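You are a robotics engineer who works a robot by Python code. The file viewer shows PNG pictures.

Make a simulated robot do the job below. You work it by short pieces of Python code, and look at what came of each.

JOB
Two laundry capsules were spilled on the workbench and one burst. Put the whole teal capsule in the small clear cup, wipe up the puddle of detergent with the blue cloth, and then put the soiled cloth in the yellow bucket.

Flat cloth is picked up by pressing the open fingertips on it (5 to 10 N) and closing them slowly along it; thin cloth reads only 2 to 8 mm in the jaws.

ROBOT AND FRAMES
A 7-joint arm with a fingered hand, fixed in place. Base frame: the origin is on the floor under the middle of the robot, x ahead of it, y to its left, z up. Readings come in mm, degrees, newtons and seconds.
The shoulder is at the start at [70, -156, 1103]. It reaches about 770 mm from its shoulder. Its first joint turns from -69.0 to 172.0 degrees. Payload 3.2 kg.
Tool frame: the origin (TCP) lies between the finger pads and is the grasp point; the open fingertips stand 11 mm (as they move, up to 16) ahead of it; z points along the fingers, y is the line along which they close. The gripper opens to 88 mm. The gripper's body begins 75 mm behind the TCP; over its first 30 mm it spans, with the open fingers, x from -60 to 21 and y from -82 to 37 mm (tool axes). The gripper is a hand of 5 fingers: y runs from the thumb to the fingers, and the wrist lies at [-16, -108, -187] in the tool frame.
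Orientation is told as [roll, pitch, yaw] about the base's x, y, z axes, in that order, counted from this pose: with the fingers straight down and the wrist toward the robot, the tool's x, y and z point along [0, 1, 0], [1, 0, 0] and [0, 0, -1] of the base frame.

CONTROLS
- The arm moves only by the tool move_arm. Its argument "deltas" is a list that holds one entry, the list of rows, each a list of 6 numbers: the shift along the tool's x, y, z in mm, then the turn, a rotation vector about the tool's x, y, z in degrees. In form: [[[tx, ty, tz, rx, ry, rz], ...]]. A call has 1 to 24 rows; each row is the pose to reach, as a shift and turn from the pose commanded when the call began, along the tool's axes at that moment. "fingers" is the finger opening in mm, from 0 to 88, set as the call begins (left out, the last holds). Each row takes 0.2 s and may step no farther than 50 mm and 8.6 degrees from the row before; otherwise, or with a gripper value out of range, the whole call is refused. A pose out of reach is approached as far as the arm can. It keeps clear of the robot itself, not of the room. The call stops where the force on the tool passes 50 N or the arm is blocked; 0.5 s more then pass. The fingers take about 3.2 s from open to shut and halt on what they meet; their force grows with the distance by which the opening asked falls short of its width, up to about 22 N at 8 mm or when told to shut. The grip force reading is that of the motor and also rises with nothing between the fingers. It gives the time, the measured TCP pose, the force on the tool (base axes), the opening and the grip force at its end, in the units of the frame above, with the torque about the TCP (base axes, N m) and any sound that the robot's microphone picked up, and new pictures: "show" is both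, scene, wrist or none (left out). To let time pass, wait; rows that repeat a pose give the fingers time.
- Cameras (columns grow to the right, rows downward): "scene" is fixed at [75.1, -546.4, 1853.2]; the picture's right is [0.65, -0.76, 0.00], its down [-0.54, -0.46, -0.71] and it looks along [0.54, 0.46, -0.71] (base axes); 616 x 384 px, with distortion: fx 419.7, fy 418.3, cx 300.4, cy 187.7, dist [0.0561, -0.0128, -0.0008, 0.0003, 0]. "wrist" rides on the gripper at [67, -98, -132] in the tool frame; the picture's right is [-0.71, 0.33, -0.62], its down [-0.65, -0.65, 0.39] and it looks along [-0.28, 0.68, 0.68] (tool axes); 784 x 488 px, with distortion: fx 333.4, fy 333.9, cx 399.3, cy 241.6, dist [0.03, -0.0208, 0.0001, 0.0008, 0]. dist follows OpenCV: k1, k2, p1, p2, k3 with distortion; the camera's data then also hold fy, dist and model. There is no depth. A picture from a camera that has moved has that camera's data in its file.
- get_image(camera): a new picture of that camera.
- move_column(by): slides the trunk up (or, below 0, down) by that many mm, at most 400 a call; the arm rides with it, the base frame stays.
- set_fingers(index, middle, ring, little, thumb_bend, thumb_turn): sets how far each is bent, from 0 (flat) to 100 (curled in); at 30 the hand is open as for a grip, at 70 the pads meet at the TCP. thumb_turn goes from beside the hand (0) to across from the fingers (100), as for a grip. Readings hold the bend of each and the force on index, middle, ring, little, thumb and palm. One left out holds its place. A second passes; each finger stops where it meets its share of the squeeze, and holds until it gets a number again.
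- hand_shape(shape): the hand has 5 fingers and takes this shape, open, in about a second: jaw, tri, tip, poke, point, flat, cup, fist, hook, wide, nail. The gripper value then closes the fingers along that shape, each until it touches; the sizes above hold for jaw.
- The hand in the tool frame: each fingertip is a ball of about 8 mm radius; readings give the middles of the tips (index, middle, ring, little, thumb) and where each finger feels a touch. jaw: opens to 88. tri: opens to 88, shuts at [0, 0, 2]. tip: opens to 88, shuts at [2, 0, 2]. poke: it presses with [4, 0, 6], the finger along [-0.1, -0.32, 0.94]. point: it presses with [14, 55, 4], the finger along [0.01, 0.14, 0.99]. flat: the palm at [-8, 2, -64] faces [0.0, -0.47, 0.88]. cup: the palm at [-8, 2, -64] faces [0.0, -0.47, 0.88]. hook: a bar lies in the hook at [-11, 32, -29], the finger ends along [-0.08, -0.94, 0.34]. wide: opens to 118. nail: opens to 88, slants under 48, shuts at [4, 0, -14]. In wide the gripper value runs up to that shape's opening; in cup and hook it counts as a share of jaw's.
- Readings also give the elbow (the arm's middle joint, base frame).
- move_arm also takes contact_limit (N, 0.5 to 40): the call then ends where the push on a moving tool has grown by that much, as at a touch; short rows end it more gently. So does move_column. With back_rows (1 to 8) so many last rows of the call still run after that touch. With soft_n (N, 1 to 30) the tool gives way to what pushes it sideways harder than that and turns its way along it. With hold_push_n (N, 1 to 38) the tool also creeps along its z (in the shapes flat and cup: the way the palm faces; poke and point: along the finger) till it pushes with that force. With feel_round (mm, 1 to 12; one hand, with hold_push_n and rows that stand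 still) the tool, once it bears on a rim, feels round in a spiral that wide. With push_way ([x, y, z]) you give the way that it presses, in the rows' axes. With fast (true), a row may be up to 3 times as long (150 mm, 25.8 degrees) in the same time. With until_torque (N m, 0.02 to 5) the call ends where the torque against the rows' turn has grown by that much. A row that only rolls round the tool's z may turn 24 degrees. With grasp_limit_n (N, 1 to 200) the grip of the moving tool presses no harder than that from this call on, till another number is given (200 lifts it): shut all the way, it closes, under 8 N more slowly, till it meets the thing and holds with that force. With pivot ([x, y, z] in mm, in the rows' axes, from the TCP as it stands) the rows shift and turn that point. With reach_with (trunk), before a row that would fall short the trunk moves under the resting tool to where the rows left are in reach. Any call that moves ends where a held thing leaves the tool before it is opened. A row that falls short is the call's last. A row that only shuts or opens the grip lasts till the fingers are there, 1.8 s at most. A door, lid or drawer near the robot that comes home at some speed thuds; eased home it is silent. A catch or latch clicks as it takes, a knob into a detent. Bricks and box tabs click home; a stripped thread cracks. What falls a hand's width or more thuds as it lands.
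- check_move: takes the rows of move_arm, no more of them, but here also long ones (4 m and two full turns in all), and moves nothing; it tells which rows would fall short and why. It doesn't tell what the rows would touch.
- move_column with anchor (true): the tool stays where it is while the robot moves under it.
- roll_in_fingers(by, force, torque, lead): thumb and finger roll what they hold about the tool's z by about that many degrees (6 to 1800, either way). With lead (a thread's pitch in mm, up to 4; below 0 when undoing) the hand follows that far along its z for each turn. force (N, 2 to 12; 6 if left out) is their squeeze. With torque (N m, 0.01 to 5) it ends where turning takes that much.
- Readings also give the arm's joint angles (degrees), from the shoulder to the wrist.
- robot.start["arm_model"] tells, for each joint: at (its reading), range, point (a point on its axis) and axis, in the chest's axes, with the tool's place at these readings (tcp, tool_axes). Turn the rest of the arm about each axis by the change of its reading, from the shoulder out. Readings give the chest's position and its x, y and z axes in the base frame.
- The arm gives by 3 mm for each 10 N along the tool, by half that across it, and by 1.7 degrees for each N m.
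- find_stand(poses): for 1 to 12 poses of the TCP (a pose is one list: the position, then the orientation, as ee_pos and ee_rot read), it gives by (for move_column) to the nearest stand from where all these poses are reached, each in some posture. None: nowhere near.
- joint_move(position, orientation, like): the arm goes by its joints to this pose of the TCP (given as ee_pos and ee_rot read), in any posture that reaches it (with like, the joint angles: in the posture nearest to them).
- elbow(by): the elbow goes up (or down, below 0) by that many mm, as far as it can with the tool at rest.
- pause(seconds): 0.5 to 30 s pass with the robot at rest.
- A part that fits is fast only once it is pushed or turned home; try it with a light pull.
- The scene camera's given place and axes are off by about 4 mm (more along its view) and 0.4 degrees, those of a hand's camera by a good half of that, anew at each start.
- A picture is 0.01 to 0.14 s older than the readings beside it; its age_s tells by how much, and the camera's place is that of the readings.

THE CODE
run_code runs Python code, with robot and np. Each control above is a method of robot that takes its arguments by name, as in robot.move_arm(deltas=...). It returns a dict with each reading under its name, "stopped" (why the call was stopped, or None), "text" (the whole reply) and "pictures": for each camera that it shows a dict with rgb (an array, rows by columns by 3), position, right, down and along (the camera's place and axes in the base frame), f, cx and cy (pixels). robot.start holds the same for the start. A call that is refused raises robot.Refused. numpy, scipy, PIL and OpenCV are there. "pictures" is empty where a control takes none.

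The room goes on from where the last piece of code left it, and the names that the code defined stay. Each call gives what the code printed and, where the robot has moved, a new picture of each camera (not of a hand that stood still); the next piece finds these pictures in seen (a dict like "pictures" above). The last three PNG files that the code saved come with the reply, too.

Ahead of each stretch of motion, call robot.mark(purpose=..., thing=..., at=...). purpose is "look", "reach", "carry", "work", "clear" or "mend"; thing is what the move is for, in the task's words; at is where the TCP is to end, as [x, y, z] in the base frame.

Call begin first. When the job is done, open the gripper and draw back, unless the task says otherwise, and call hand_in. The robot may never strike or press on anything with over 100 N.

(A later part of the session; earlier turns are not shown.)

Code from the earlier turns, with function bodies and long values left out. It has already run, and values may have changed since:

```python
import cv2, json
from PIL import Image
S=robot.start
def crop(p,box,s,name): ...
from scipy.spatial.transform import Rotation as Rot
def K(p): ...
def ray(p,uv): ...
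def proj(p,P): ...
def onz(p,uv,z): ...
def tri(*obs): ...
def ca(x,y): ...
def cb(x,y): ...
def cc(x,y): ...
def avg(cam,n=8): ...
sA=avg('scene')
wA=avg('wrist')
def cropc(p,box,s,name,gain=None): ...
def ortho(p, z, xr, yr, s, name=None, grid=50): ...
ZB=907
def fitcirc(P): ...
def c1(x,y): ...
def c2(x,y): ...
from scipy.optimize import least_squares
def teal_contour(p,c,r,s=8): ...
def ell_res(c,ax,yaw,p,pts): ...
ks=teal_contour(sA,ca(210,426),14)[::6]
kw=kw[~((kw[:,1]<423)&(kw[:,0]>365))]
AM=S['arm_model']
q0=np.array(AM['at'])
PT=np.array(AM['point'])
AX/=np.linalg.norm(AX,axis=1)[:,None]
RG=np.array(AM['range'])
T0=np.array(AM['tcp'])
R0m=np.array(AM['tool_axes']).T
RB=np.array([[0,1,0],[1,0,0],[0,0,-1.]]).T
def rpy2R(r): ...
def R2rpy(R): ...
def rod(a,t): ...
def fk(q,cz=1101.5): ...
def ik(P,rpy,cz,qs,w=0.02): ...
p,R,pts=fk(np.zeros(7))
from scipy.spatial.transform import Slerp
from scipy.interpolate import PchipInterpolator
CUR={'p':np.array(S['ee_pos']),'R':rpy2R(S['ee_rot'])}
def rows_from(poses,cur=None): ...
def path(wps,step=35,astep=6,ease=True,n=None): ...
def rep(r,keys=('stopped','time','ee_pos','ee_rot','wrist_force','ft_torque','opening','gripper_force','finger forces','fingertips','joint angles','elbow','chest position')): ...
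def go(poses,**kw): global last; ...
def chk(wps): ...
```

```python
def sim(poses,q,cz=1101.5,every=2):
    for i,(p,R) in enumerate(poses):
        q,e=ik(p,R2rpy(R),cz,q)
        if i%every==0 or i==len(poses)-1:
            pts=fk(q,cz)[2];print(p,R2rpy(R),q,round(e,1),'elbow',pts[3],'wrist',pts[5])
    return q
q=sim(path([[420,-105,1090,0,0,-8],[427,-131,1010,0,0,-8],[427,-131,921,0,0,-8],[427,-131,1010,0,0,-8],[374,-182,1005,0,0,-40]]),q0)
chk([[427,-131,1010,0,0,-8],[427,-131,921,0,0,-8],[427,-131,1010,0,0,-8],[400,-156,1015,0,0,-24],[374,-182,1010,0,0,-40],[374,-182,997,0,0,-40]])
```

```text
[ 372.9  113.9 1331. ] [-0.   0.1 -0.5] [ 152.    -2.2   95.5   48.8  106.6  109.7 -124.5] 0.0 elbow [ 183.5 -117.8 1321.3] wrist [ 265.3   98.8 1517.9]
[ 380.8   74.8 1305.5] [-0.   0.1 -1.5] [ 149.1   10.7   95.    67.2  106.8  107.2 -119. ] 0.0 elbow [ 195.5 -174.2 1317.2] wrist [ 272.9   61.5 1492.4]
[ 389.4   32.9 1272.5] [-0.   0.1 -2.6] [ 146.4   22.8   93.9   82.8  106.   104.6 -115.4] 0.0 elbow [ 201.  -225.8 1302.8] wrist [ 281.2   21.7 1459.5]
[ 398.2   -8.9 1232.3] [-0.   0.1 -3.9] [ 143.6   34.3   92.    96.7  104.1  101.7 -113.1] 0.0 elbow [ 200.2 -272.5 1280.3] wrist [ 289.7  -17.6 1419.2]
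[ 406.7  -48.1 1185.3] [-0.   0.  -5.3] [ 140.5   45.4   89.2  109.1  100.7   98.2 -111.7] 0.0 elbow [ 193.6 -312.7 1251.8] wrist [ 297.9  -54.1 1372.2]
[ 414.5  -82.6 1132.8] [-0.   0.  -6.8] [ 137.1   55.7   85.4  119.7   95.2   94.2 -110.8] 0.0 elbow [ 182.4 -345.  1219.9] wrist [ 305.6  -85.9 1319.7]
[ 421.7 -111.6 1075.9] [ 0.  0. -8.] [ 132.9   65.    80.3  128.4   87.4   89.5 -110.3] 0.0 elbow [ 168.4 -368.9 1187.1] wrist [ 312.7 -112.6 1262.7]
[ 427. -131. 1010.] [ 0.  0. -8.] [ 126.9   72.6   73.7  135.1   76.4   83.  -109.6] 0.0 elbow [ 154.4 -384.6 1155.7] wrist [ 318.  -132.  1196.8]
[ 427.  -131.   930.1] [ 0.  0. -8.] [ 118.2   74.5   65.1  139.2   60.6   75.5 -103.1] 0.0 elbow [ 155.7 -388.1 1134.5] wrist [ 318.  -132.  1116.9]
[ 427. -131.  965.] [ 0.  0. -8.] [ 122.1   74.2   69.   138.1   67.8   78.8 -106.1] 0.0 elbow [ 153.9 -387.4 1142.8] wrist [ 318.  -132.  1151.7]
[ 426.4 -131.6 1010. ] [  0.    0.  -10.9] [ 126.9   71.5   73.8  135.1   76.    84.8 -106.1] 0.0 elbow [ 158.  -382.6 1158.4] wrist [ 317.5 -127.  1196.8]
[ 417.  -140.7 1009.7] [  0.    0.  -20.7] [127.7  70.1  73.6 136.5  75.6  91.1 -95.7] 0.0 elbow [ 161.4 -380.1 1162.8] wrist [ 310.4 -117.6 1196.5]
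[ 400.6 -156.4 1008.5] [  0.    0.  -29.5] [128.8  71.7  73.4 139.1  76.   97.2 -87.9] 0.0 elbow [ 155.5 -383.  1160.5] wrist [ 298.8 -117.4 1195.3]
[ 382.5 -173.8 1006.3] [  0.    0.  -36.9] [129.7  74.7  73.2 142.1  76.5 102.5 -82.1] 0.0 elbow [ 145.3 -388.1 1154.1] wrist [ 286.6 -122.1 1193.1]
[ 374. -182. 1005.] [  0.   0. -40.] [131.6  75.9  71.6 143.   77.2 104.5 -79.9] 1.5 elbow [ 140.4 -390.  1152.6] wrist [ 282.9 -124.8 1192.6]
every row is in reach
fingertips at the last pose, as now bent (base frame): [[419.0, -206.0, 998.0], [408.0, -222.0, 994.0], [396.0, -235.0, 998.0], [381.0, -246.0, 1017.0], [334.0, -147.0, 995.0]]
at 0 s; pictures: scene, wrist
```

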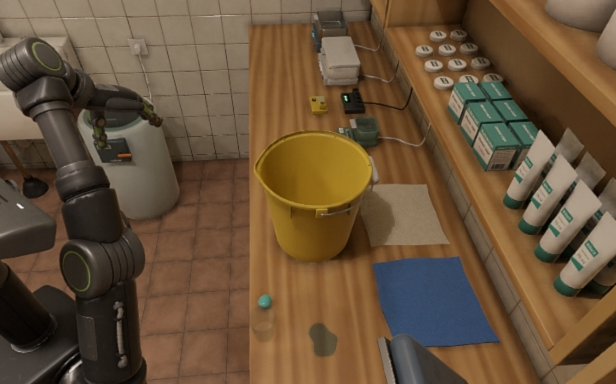

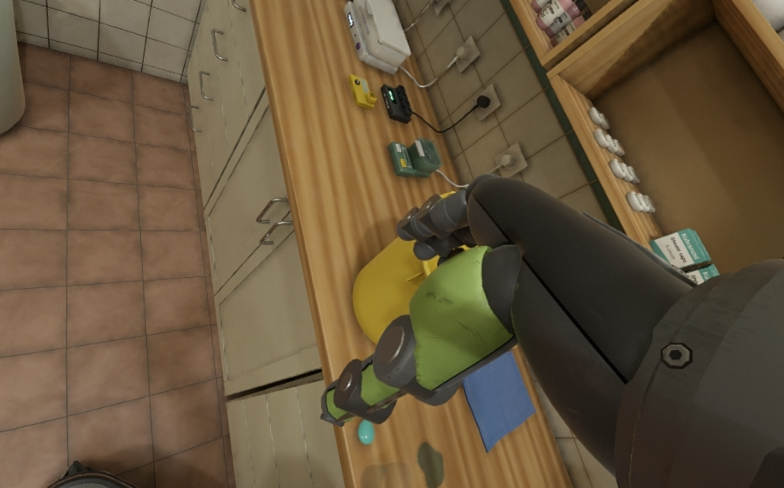

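```python
robot.mark(purpose='reach',thing='whole teal capsule',at=[427,-131,921])
r=go(path([[410,-60,1180,0,0,-6],[425,-125,1050,0,0,-9]],step=38),fingers=52,show='both');rep(r)
w1=avg('wrist',5);s1=avg('scene',5)
cropc(w1,(0,0,784,488),2,'a.png')
print(proj(w1,[[427,-131,919],[374,-182,980],[374,-182,907]]))
```

```text
stopped None
time 3.9
ee_pos [426.1, -124.5, 1049.1]
ee_rot [0.2, 0.0, -8.8]
wrist_force [0.3, 0.3, 0.0]
ft_torque [-0.01, -0.04, -0.02]
opening 51.3
gripper_force 0.1
finger forces [0.0, 0.0, 0.0, 0.0, 0.0, 0.0]
fingertips [[8.9, 33.2, 2.9], [-10.2, 34.1, 4.1], [-28.1, 33.3, -0.3], [-43.5, 34.0, -14.8], [0.0, -34.6, 2.6]]
joint angles [131.4, 68.4, 76.7, 131.2, 83.0, 86.8, -109.7]
elbow [163.1, -380.2, 1175.8]
chest position [-0.9, -1.2, 1102.9]
* joints allow a turn about the tool's z of [300.0, -40.0]
[[299.3 348.9]
 [376.3 447.3]
 [321.8 445. ]]
at 4 s; pictures: scene, wrist, a.png
```

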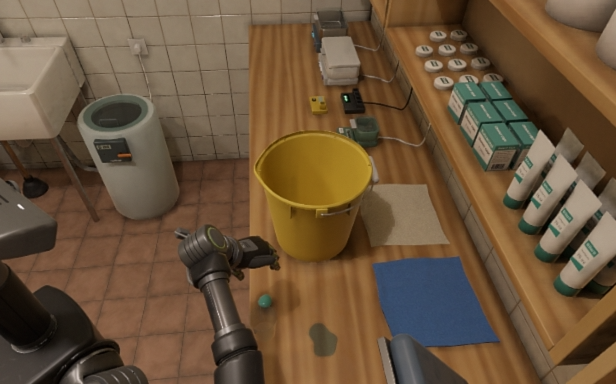

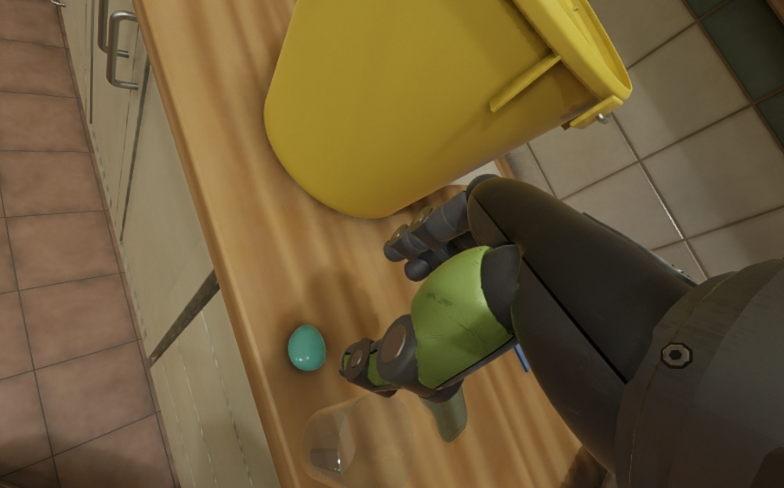

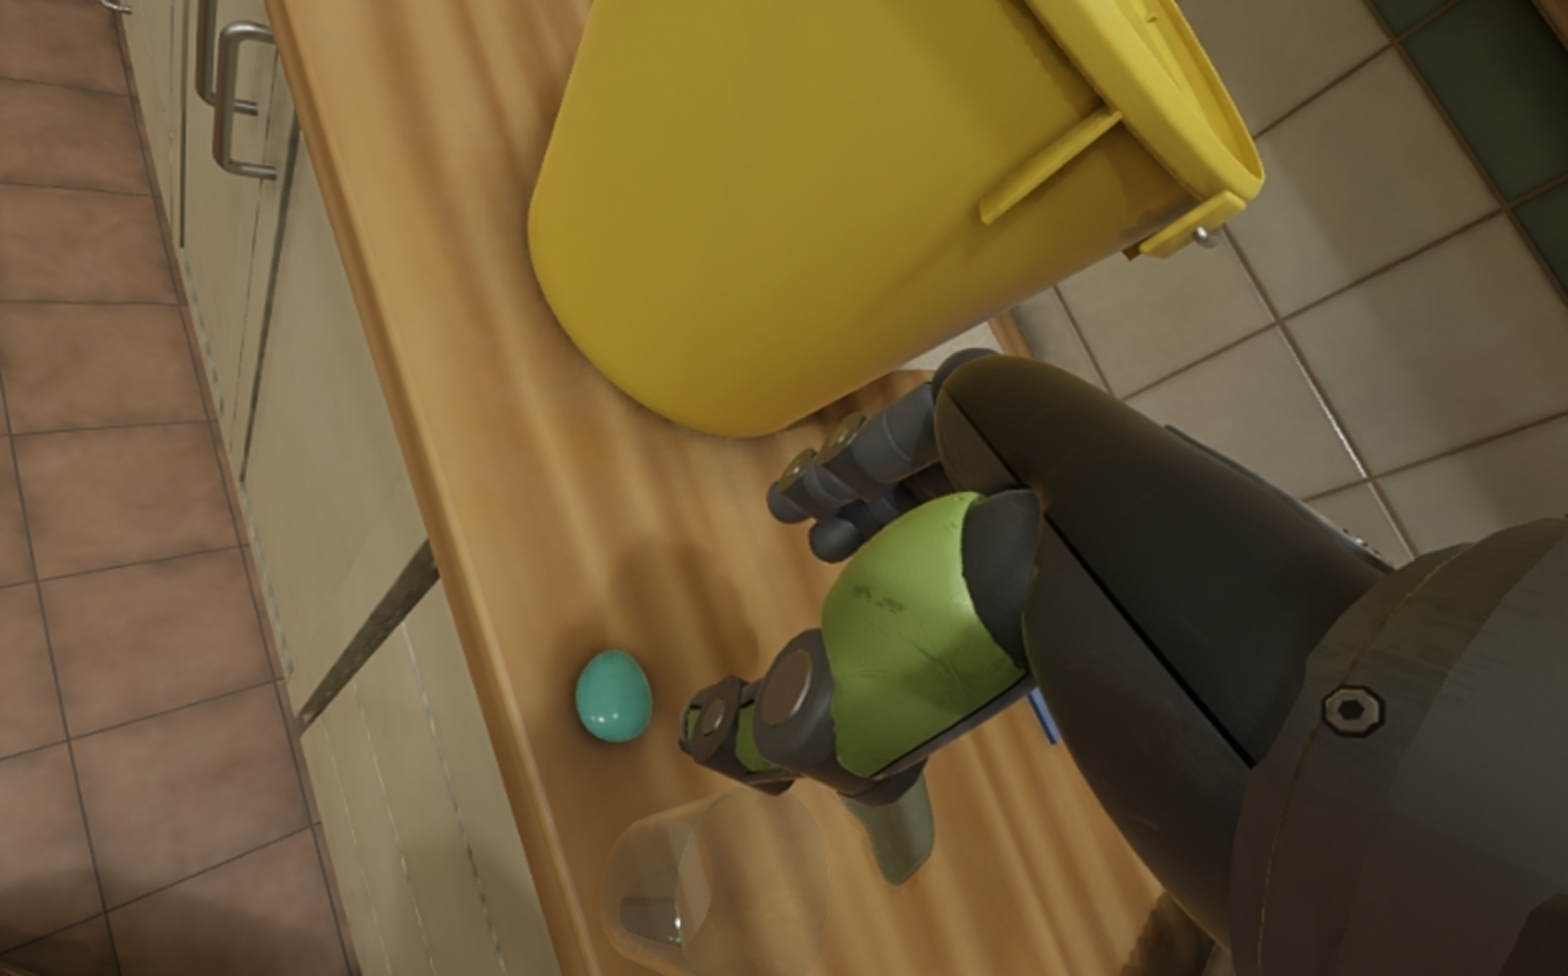

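```python
k1=teal_contour(w1,(307,348),34)[::12]
def cen(k): 
    e=cv2.fitEllipse(k.astype(np.float32));return e[0]
print(cv2.fitEllipse(k1.astype(np.float32)))
print('s,w1',tri((sA,cen(ks)),(w1,cen(k1))));print('w0,w1',tri((wA,cen(kw)),(w1,cen(k1))));print('all',tri((sA,cen(ks)),(wA,cen(kw)),(w1,cen(k1))))
f=lambda x: np.r_[ell_res(x[:3]+x[7]*sA['right']+x[8]*sA['down'],x[3:6],x[6],sA,ks),ell_res(x[:3]+[x[9],0,0],x[3:6],x[6],wA,kw),2*np.array(ell_res(x[:3],x[3:6],x[6],w1,k1)),0.5*x[7:9]]
r=least_squares(f,[429,-131,920,17,14,13,30,0,0,0]);print(r.x,np.std(r.fun))
def circ(c,r,z,n=48):
    t=np.linspace(0,2*np.pi,n,endpoint=False);return np.c_[c[0]+r*np.cos(t),c[1]+r*np.sin(t),np.full(n,z)]
def overlay(p,box,s,name,sets,gain=None):
    a=cropc(p,box,s,None,gain).copy()
    for P,col in sets:
        for u,v in proj(p,P): cv2.circle(a,(int(round((u-box[0]+.5)*s-.5)),int(round((v-box[1]+.5)*s-.5))),2,col,-1)
    Image.fromarray(a).save(name)
def tips(r): return np.array(r['ee_pos'])+np.array(r['fingertips'])@rpy2R(r['ee_rot']).T
overlay(w1,(280,380,440,488),8,'a.png',[(circ((375,-182),30.5,980),(255,0,0)),(circ((375,-182),22.5,907),(0,255,0))],2.5)
overlay(w1,(270,200,470,410),5,'b.png',[(tips(last),(255,0,0))])
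ortho(w1,ZB,(330,630),(-380,0),3,'c.png')
```

```text
((306.2594299316406, 348.3452453613281), (37.54078674316406, 45.75962448120117), 172.7083282470703)
s,w1 (array([ 426. , -133.9,  924.9]), [1.6, 1.6])
w0,w1 (array([ 435.8, -142.6,  900.8]), [0.0, 0.0])
all (array([ 428.4, -132.7,  920.7]), [2.5, 2.6, 2.8])
[ 435.2 -141.3  904.4   18.6   15.7   10.3   43.1  -13.9   -7.3   -0.5] 0.9932414366580992
at 4 s; pictures: a.png, b.png, c.png
```

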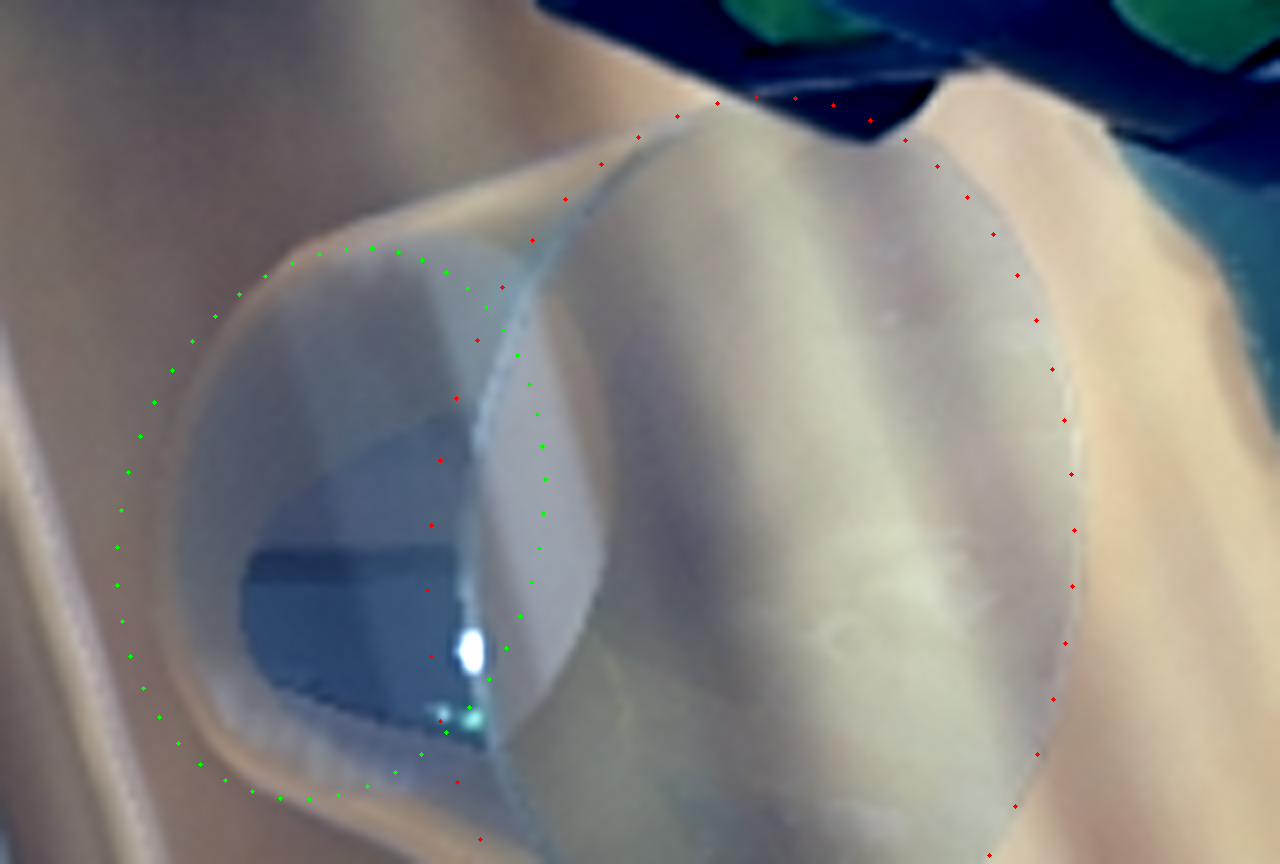

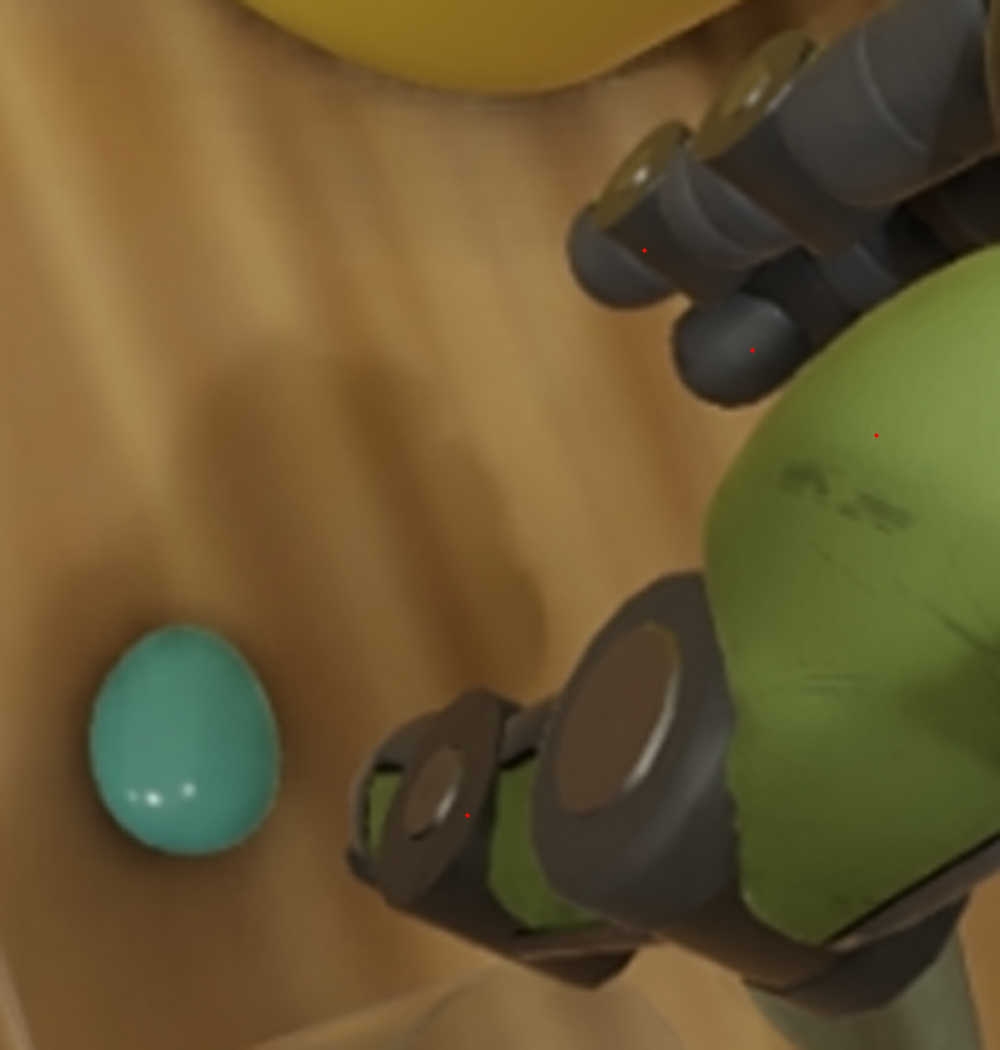

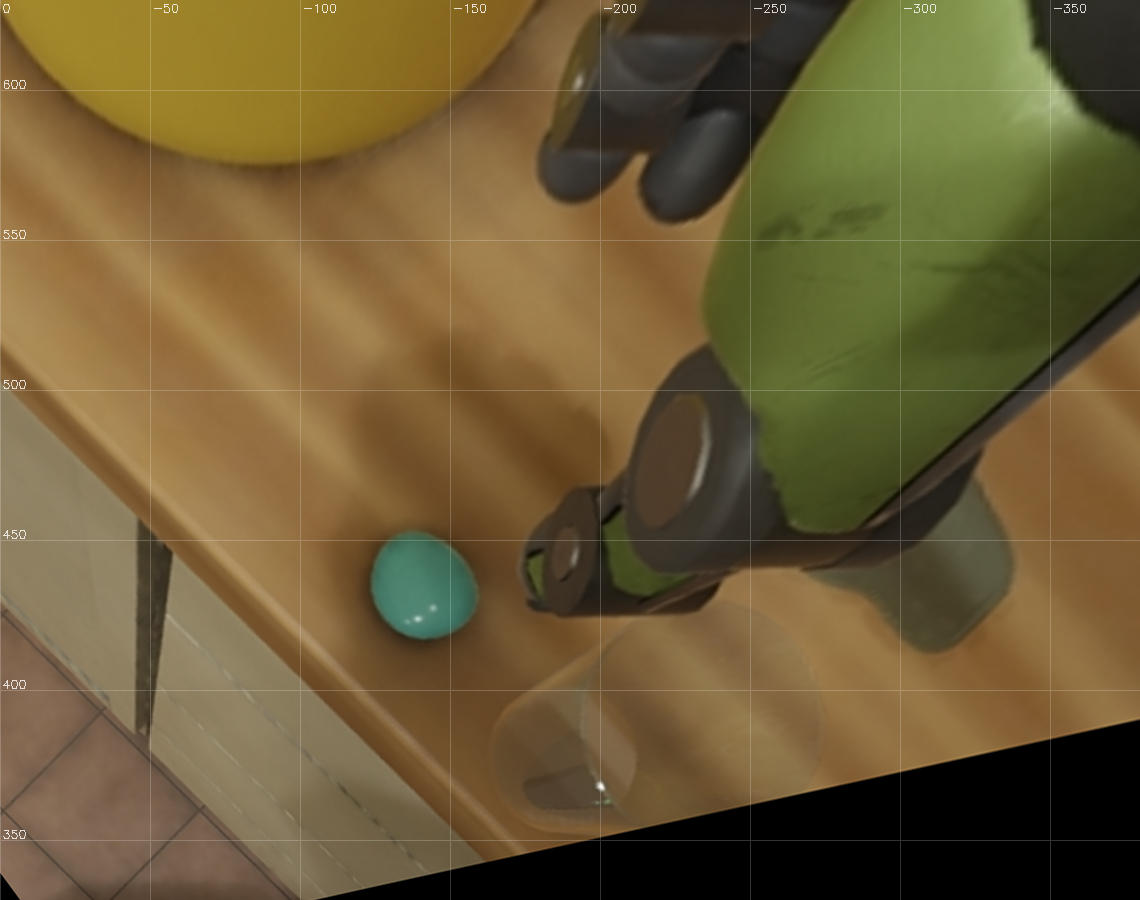

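```python
def pert(p,x):
    q=dict(p);M=np.array([p['right'],p['down'],p['along']]).T
    q['position']=p['position']+M@x[:3];M2=M@Rot.from_rotvec(np.radians(x[3:6])).as_matrix()
    q['right'],q['down'],q['along']=M2.T;return q
def onzs(p,uv,z):
    n=cv2.undistortPoints(np.array(uv,float)[:,None,:],K(p),np.array(p['dist'],float))[:,0]
    d=n[:,:1]*p['right']+n[:,1:]*p['down']+p['along'];o=p['position'];return o+d*((z-o[2])/d[:,2:])
def pud_contour(p,box,s=6,th=0.85):
    a=cropc(p,box,s,None).astype(np.float32);m=((a[...,1]/(a[...,0]+1))>th).astype(np.uint8)
    cs,_=cv2.findContours(m,cv2.RETR_EXTERNAL,cv2.CHAIN_APPROX_NONE)
    k=max(cs,key=cv2.contourArea)[:,0,:].astype(float);return (k+.5)/s-.5+box[:2]
ps=pud_contour(sA,(300,315,345,365))[::4];pw=pud_contour(wA,(410,435,450,488))[::12];pw=pw[pw[:,1]<486]
p1=pud_contour(w1,(430,405,475,450))[::12];p1=p1[(p1[:,1]>408)]
def c3(x,y): return (280+(x+.5)/8-.5,380+(y+.5)/8-.5)
rim1=[c3(*q) for q in [(700,115),(590,205),(515,315),(475,440),(460,590),(480,740),(525,850),(915,130),(1010,240),(1065,370),(1088,520),(1075,680),(1020,830)]]
base1=[c3(*q) for q in [(250,295),(190,400),(160,520),(165,650),(210,745)]]
rims=[c1(*q) for q in [(140,470),(165,370),(230,305),(470,320),(518,450),(490,555),(400,620),(300,640),(200,612)]]
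bases=[c1(*q) for q in [(230,755),(280,792),(335,802),(400,785),(455,735)]]
rimw=[c2(*q) for q in [(425,760),(440,660),(500,570),(590,515),(660,550),(715,640),(728,740)]]
basew=[c2(*q) for q in [(205,760),(210,670),(240,600),(300,550)]]
def cams(x): return pert(sA,x[:6]),pert(wA,x[6:12]+x[12:18]),pert(w1,x[6:12]+x[18:24])
def ba(x):
    a,b,c=cams(x);zb=x[24];cap=x[25:28];cu=x[28:30];zr,rr,rb=x[30:33]
    res=[x[:6]/[4,4,6,.4,.4,.4],x[6:12]/[2.2,2.2,3,.22,.22,.22],x[12:24]/np.tile([.7,.7,.7,.12,.12,.12],2),[(cap[2]-zb-11)/1.5]]
    poly=onzs(a,ps,zb)[:,:2];ctr=poly.mean(0);an=np.arctan2(*(poly-ctr).T[::-1]);ra=np.linalg.norm(poly-ctr,axis=1)
    for cam,k in((b,pw),(c,p1)):
        Q=onzs(cam,k,zb)[:,:2]-ctr;res.append((np.linalg.norm(Q,axis=1)-np.interp(np.arctan2(Q[:,1],Q[:,0]),an,ra,period=2*np.pi))/2)
    for cam,k,ri,ba_,sg in((a,ks,rims,bases,1.5),(b,kw,rimw,basew,1.2),(c,k1,rim1,base1,.7)):
        res.append((proj(cam,cap)[0]-cen(k))/.5)
        res.append((np.linalg.norm(onzs(cam,ri,zr)[:,:2]-cu,axis=1)-rr)/sg);res.append((np.linalg.norm(onzs(cam,ba_,zb+1)[:,:2]-cu,axis=1)-rb)/sg)
    res.append((onz(a,cc(997,683),zb+2)-onz(b,cb(1079,357),zb+2))[:2]/3)
    return np.concatenate(res)
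r=least_squares(ba,np.r_[np.zeros(24),907,429,-133,919,375,-183,980,30,23]);xb=r.x
sd=np.sqrt(np.diag(np.linalg.inv(r.jac.T@r.jac)))
print(np.round(xb[:12],2).tolist());print(xb[24:],sd[24:],np.std(r.fun))
```

```text
[-19.07, -0.07, 57.59, 0.55, -0.99, 3.95, 7.86, 10.89, -12.96, 0.38, -0.9, -0.2]
[ 962.3  396.9 -111.5  984.1  352.5 -150.3 1036.7   24.1   13.9] [3.4 2.7 2.4 3.5 2.6 2.4 3.1 0.3 0.4] 4.762689399515425
at 4 s; pictures: none, as the robot has not moved
```

```python
for p,uv,uv2 in((sA,(322,340),(345,340)),(wA,(431,465),(455,465)),(w1,(451,420),(480,430))):
    print(p['rgb'][uv[1],uv[0]],p['rgb'][uv2[1],uv2[0]])
ps=pud_contour(sA,(300,315,345,365),th=.77)[::4];pw=pud_contour(wA,(414,435,450,488),th=.81)[::12];pw=pw[pw[:,1]<486]
p1=pud_contour(w1,(430,405,475,450),th=.81)[::12];p1=p1[(p1[:,1]>408)]
ims=[]
for p,k,box in((sA,ps,(295,310,355,370)),(wA,pw,(400,428,460,488)),(w1,p1,(420,390,480,450))):
    a=cropc(p,box,7,None).copy()
    for u,v in k: cv2.circle(a,(int((u-box[0]+.5)*7),int((v-box[1]+.5)*7)),1,(255,0,0),-1)
    ims.append(a)
Image.fromarray(np.hstack(ims)).save('a.png')
r=least_squares(ba,np.r_[np.zeros(24),907,429,-133,919,375,-183,980,30,23]);xb=r.x
sd=np.sqrt(np.diag(np.linalg.inv(r.jac.T@r.jac)))
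print(np.round(xb[:24],2).tolist());print(xb[24:],sd[24:],np.std(r.fun))
```

```text
[78 65 44] [134  90  52]
[73 65 41] [130  93  50]
[71 64 39] [128  93  50]
[1.23, -0.04, -7.16, -0.07, 0.36, -0.06, -0.97, 0.14, 0.1, 0.02, -0.06, -0.02, 0.25, 0.2, 0.2, -0.04, 0.03, 0.0, -0.34, -0.18, -0.19, 0.05, -0.05, -0.01]
[ 900.1  431.9 -136.8  911.   377.1 -187.9  971.4   31.2   24.5] [3.7 2.9 2.5 3.8 2.7 2.6 3.3 0.3 0.5] 0.46304358458749734
at 4 s; pictures: a.png
```

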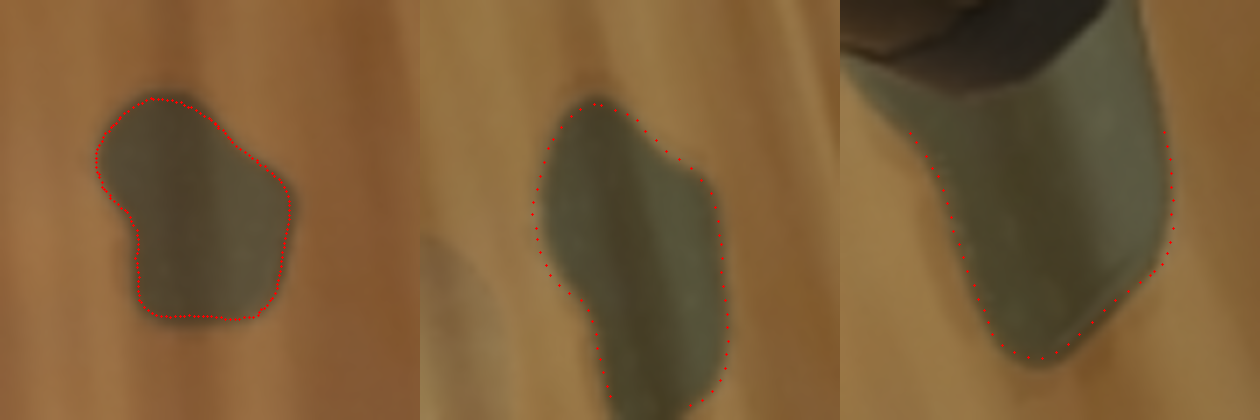

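```python
robot.mark(purpose='reach',thing='whole teal capsule',at=[431,-136,914])
r=go(path([[431,-135,1005,0,0,-8],[431,-136,960,0,0,-8]],step=18),show='both');rep(r)
w2=avg('wrist',5);s2=avg('scene',3)
c=proj(w2,[432,-137,911])[0];print(c)
overlay(w2,(280,200,560,488),4,'a.png',[(tips(last),(255,0,0)),([[432,-137,911]],(255,255,255)),(circ((377,-188),31,971),(255,0,0)),(circ((377,-188),24.5,901),(0,255,0))])
```

```text
stopped None
time 5.8
ee_pos [431.7, -134.8, 960.0]
ee_rot [0.0, -0.2, -7.8]
wrist_force [0.8, 0.3, -0.2]
ft_torque [0.0, 0.03, -0.01]
opening 51.3
gripper_force 0.1
finger forces [0.0, 0.0, 0.1, 0.0, 0.0, 0.1]
fingertips [[8.9, 33.2, 2.9], [-10.2, 34.1, 4.1], [-28.1, 33.3, -0.3], [-43.5, 34.0, -14.8], [0.0, -34.6, 2.6]]
joint angles [123.3, 74.1, 66.4, 137.7, 66.7, 77.4, -106.3]
elbow [154.1, -388.1, 1142.4]
chest position [-0.8, -1.3, 1102.9]
* joints allow a turn about the tool's z of [300.0, -40.0]
[347.2 323.3]
at 6 s; pictures: scene, wrist, a.png
```

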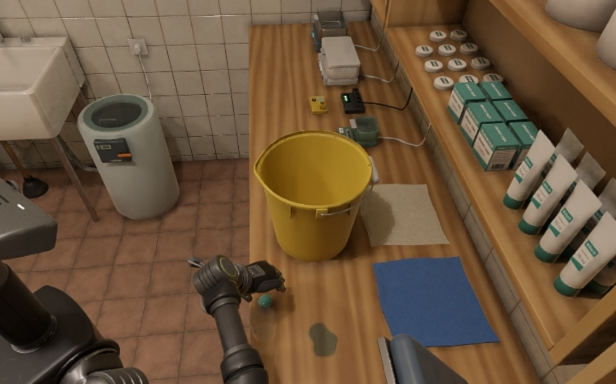

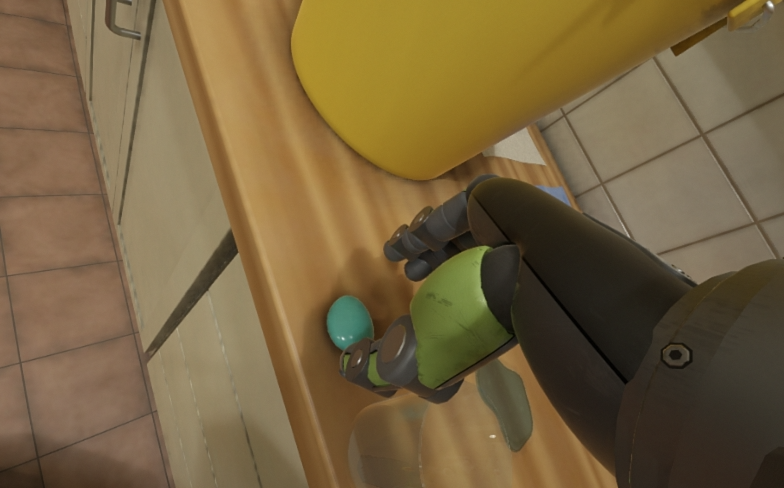

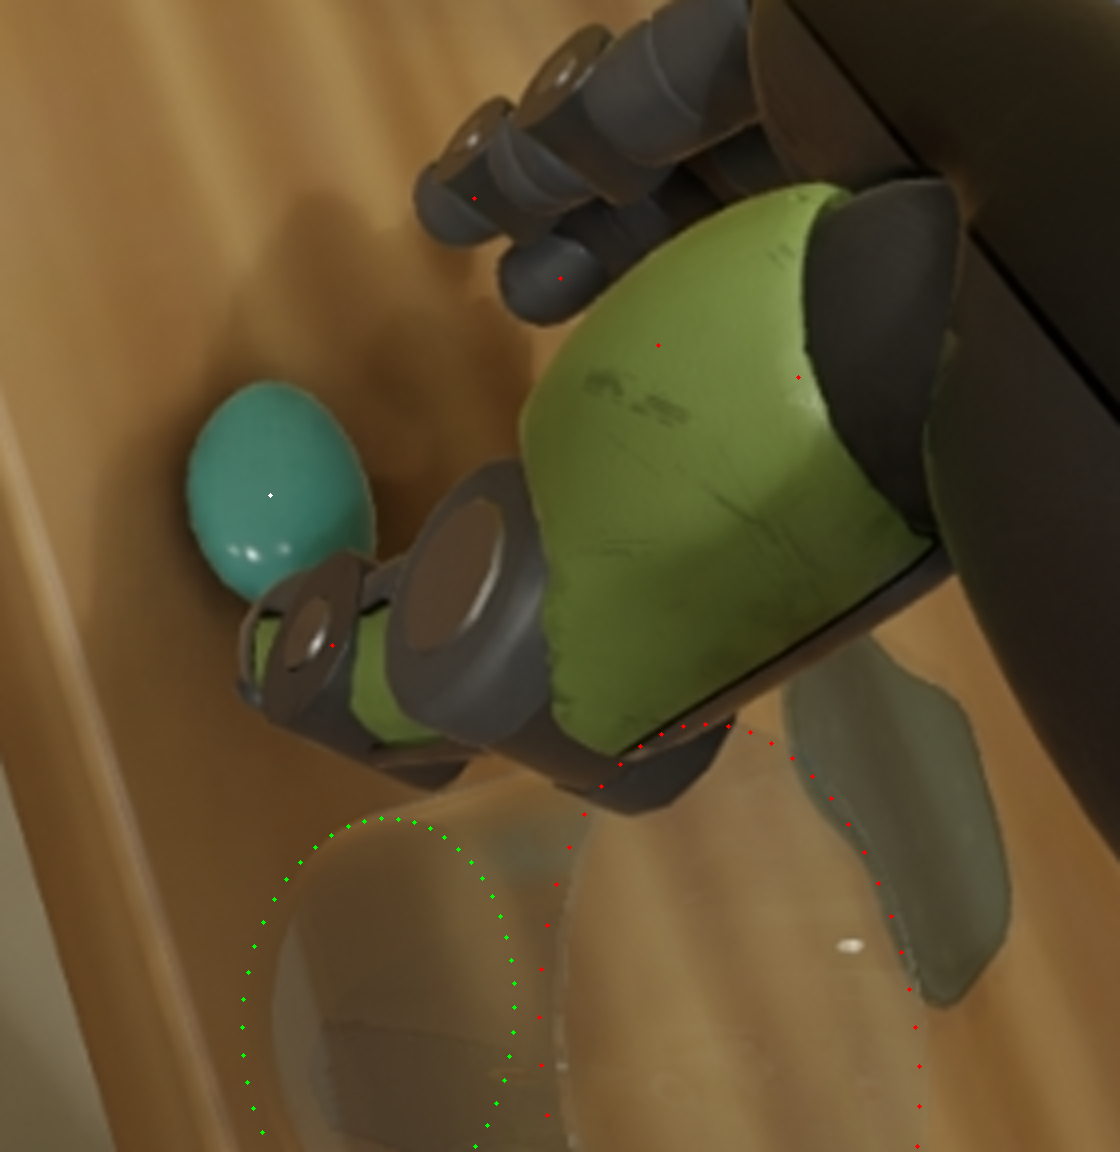

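```python
k2=teal_contour(w2,(350,324),40)[::12];k2=k2[~((k2[:,1]>335)&(k2[:,0]>341))]
a,b,c=cams(xb);d=pert(w2,xb[6:12])
print(cen(k2),tri((w1,cen(k1)),(w2,cen(k2))),tri((c,cen(k1)),(d,cen(k2))),tri((a,cen(ks)),(b,cen(kw)),(c,cen(k1)),(d,cen(k2))))
f=lambda x: np.r_[ell_res(x[:3],x[3:6],x[6],a,ks),ell_res(x[:3],x[3:6],x[6],b,kw),2*np.array(ell_res(x[:3],x[3:6],x[6],c,k1)),2*np.array(ell_res(x[:3]+x[7]*d['right']+x[8]*d['down'],x[3:6],x[6],d,k2))]
r=least_squares(f,[432,-137,911,17,14,13,30,0,0]);print(r.x,np.std(r.fun))
```

```text
(349.1236877441406, 324.91522216796875) (array([ 433.9, -140.6,  906.6]), [0.1, 0.1]) (array([ 432.6, -138.4,  908.2]), [0.4, 0.4]) (array([ 431.6, -136.6,  911.3]), [0.3, 1.0, 0.4, 1.0])
[ 432.2 -136.8  911.7   18.2   15.6    7.2   42.7    0.4    1.2] 0.836242767710201
at 6 s; pictures: none, as the robot has not moved
```

```python
R8=rpy2R([0,0,-8])
zs=[955,950,945,940,935,930,925,921,918,916,914.5,913,912,911,910,909,908,907]
r=go([(np.array([431.3,-136-2.3*min(1,(i+1)/4),z]),R8) for i,z in enumerate(zs)],contact_limit=2,show='both');rep(r)
w3=avg('wrist',3)
overlay(w3,(280,200,560,488),4,'a.png',[(tips(last),(255,0,0)),([[432,-137,911]],(255,255,255)),(circ((377,-188),31,971),(255,0,0)),(circ((377,-188),24.5,901),(0,255,0))])
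```

```text
stopped stopped in row 15: the force on the tool changed by as much as was asked; the commanded pose now lies on the row's line, as far along as the tool got
time 9.3
ee_pos [432.4, -136.9, 911.1]
ee_rot [0.1, -0.3, -7.9]
wrist_force [0.3, -0.4, 0.4]
ft_torque [-0.01, -0.03, 0.02]
opening 51.2
gripper_force 0.1
finger forces [0.0, 0.4, 0.0, 0.0, 0.4, 0.1]
fingertips [[8.9, 33.2, 2.9], [-10.2, 34.1, 4.1], [-28.1, 33.3, -0.3], [-43.5, 34.0, -14.8], [0.0, -33.7, 3.7]]
joint angles [118.3, 74.3, 60.6, 138.5, 56.8, 72.6, -102.1]
elbow [159.4, -387.2, 1129.4]
chest position [-0.9, -1.4, 1102.8]
* touch [None, [-14.6, 35.6, 12.7], None, None, [1.4, -38.5, 12.2]]
* joints allow a turn about the tool's z of [300.0, -40.0]
* stopped in row 15 the force on the tool changed by as much as was asked; the commanded pose now lies on the row's line, as far along as the tool got
at 9 s; pictures: scene, wrist, a.png
```

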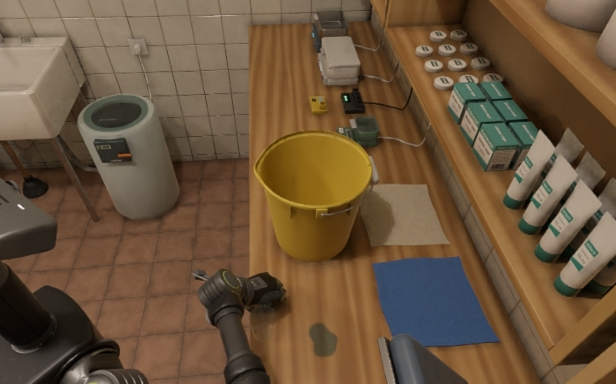

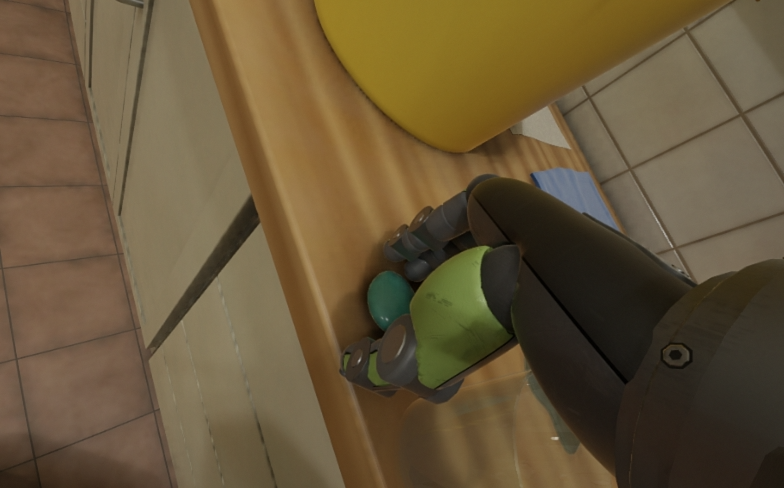

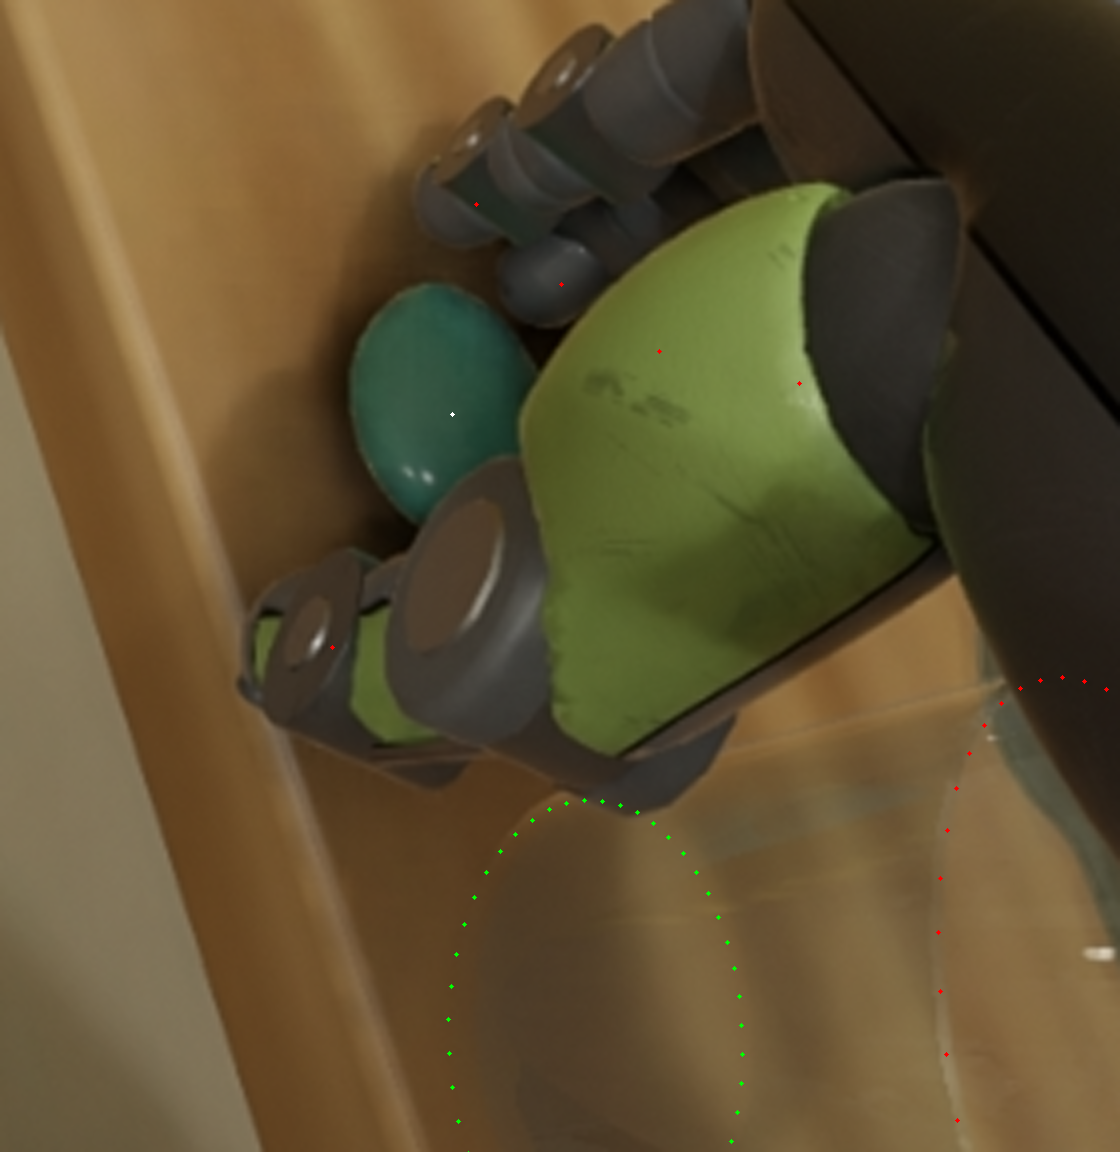

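```python
ZB=899
P=CUR['p']+[0,0,1.0]
r=go([(P,CUR['R'])]*8,fingers=0,grasp_limit_n=3,show='both');rep(r)
w3=r['pictures']['wrist']
overlay(w3,(280,200,560,488),4,'a.png',[(tips(last),(255,0,0)),([[432,-137,911]],(255,255,255))])
```

```text
stopped None
time 11.9
ee_pos [431.1, -136.2, 914.0]
ee_rot [0.0, -0.3, -7.9]
wrist_force [0.1, -0.5, 0.3]
ft_torque [-0.01, 0.01, -0.02]
opening 37.3
gripper_force 2.7
finger forces [0.1, 2.3, 0.1, 0.0, 2.0, 0.0]
fingertips [[9.2, 29.8, 3.0], [-9.1, 22.8, 2.6], [-28.2, 20.5, 0.4], [-44.1, 21.6, -11.7], [0.9, -24.4, 2.6]]
joint angles [118.5, 74.4, 60.7, 138.6, 57.1, 72.7, -102.3]
elbow [155.5, -389.7, 1134.1]
chest position [-0.9, -1.3, 1102.9]
* mean force [0.22, -0.24, 0.01]
* touch [None, [-7.7, 18.5, 4.6], None, None, [-3.8, -18.3, 2.6]]
* joints allow a turn about the tool's z of [300.0, -40.0]
at 12 s; pictures: scene, wrist, a.png
```

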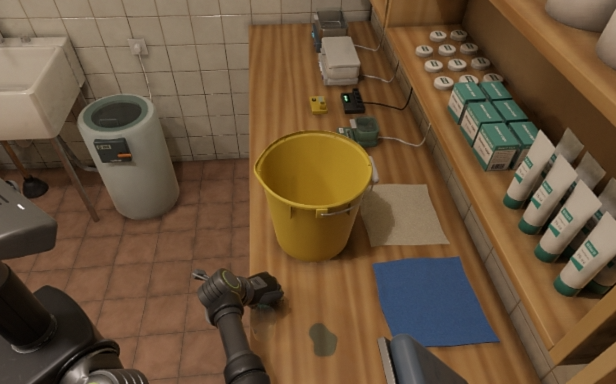

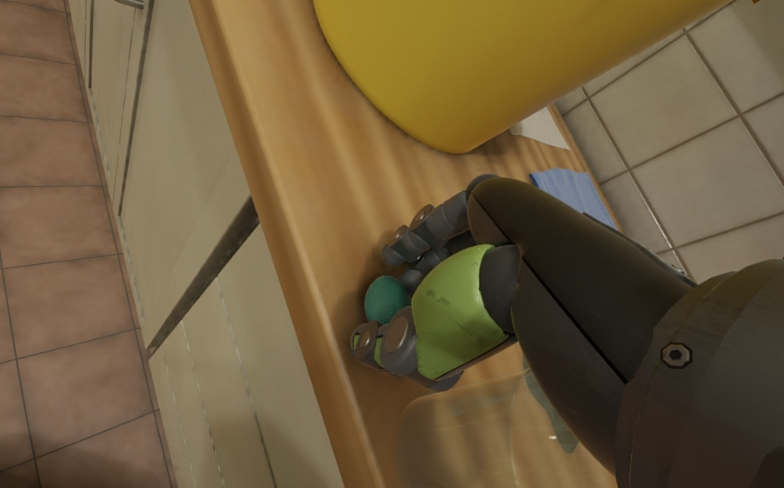

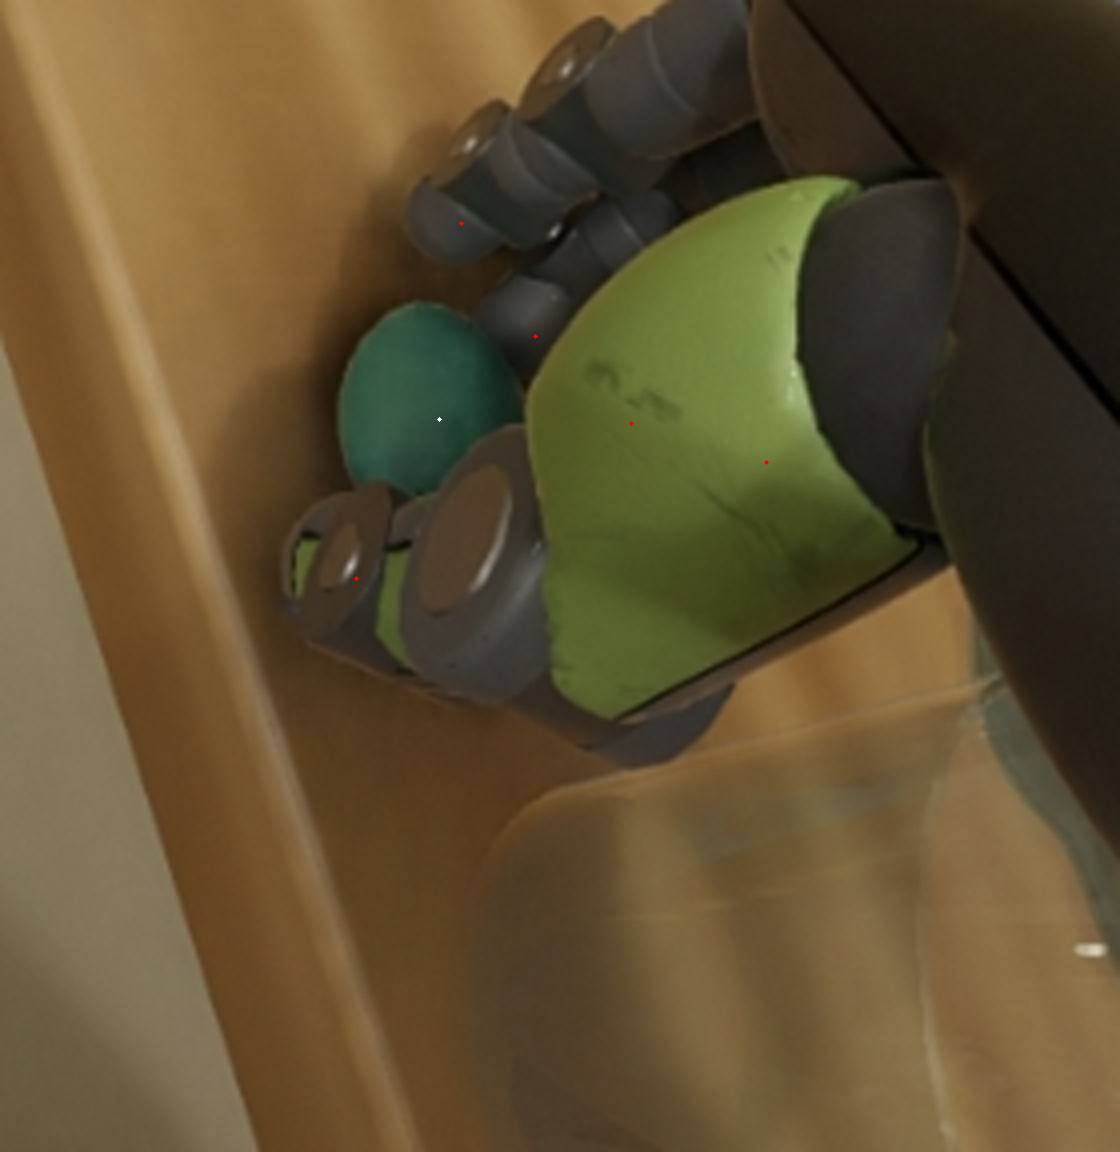

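```python
print(last['text'])
g=robot.get_image(camera='wrist');print(g['text'])
w4=avg('wrist',6)
cropc(w4,(340,220,460,370),7,'a.png',1.8)
```

```text
time: 11.9
ee_pos: [431.1, -136.2, 914.0]
ee_rot: [0.0, -0.3, -7.9]
wrist_force: [0.1, -0.5, 0.3]
mean force: [0.22, -0.24, 0.01]
ft_torque: [-0.01, 0.01, -0.02]
opening: 37.3
gripper_force: 2.7
shape: jaw
bend: [51.0, 56.0, 58.0, 58.0, 55.0, 100.0]
finger forces: [0.1, 2.3, 0.1, 0.0, 2.0, 0.0]
fingertips: [[9.2, 29.8, 3.0], [-9.1, 22.8, 2.6], [-28.2, 20.5, 0.4], [-44.1, 21.6, -11.7], [0.9, -24.4, 2.6]]
touch: [-, [-7.7, 18.5, 4.6], -, -, [-3.8, -18.3, 2.6]]
joint angles: [118.5, 74.4, 60.7, 138.6, 57.1, 72.7, -102.3]
elbow: [155.5, -389.7, 1134.1]
joints allow a turn about the tool's z of: [300.0, -40.0]
trunk travel left (down, up): [-728.0, 112.0]
chest position: [-0.9, -1.3, 1102.9]
chest axes: [[1.0, 0.0, -0.0004], [0.0, 1.0, 0.0014], [0.0004, -0.0014, 1.0]]
taken
at 12 s; pictures: a.png
```

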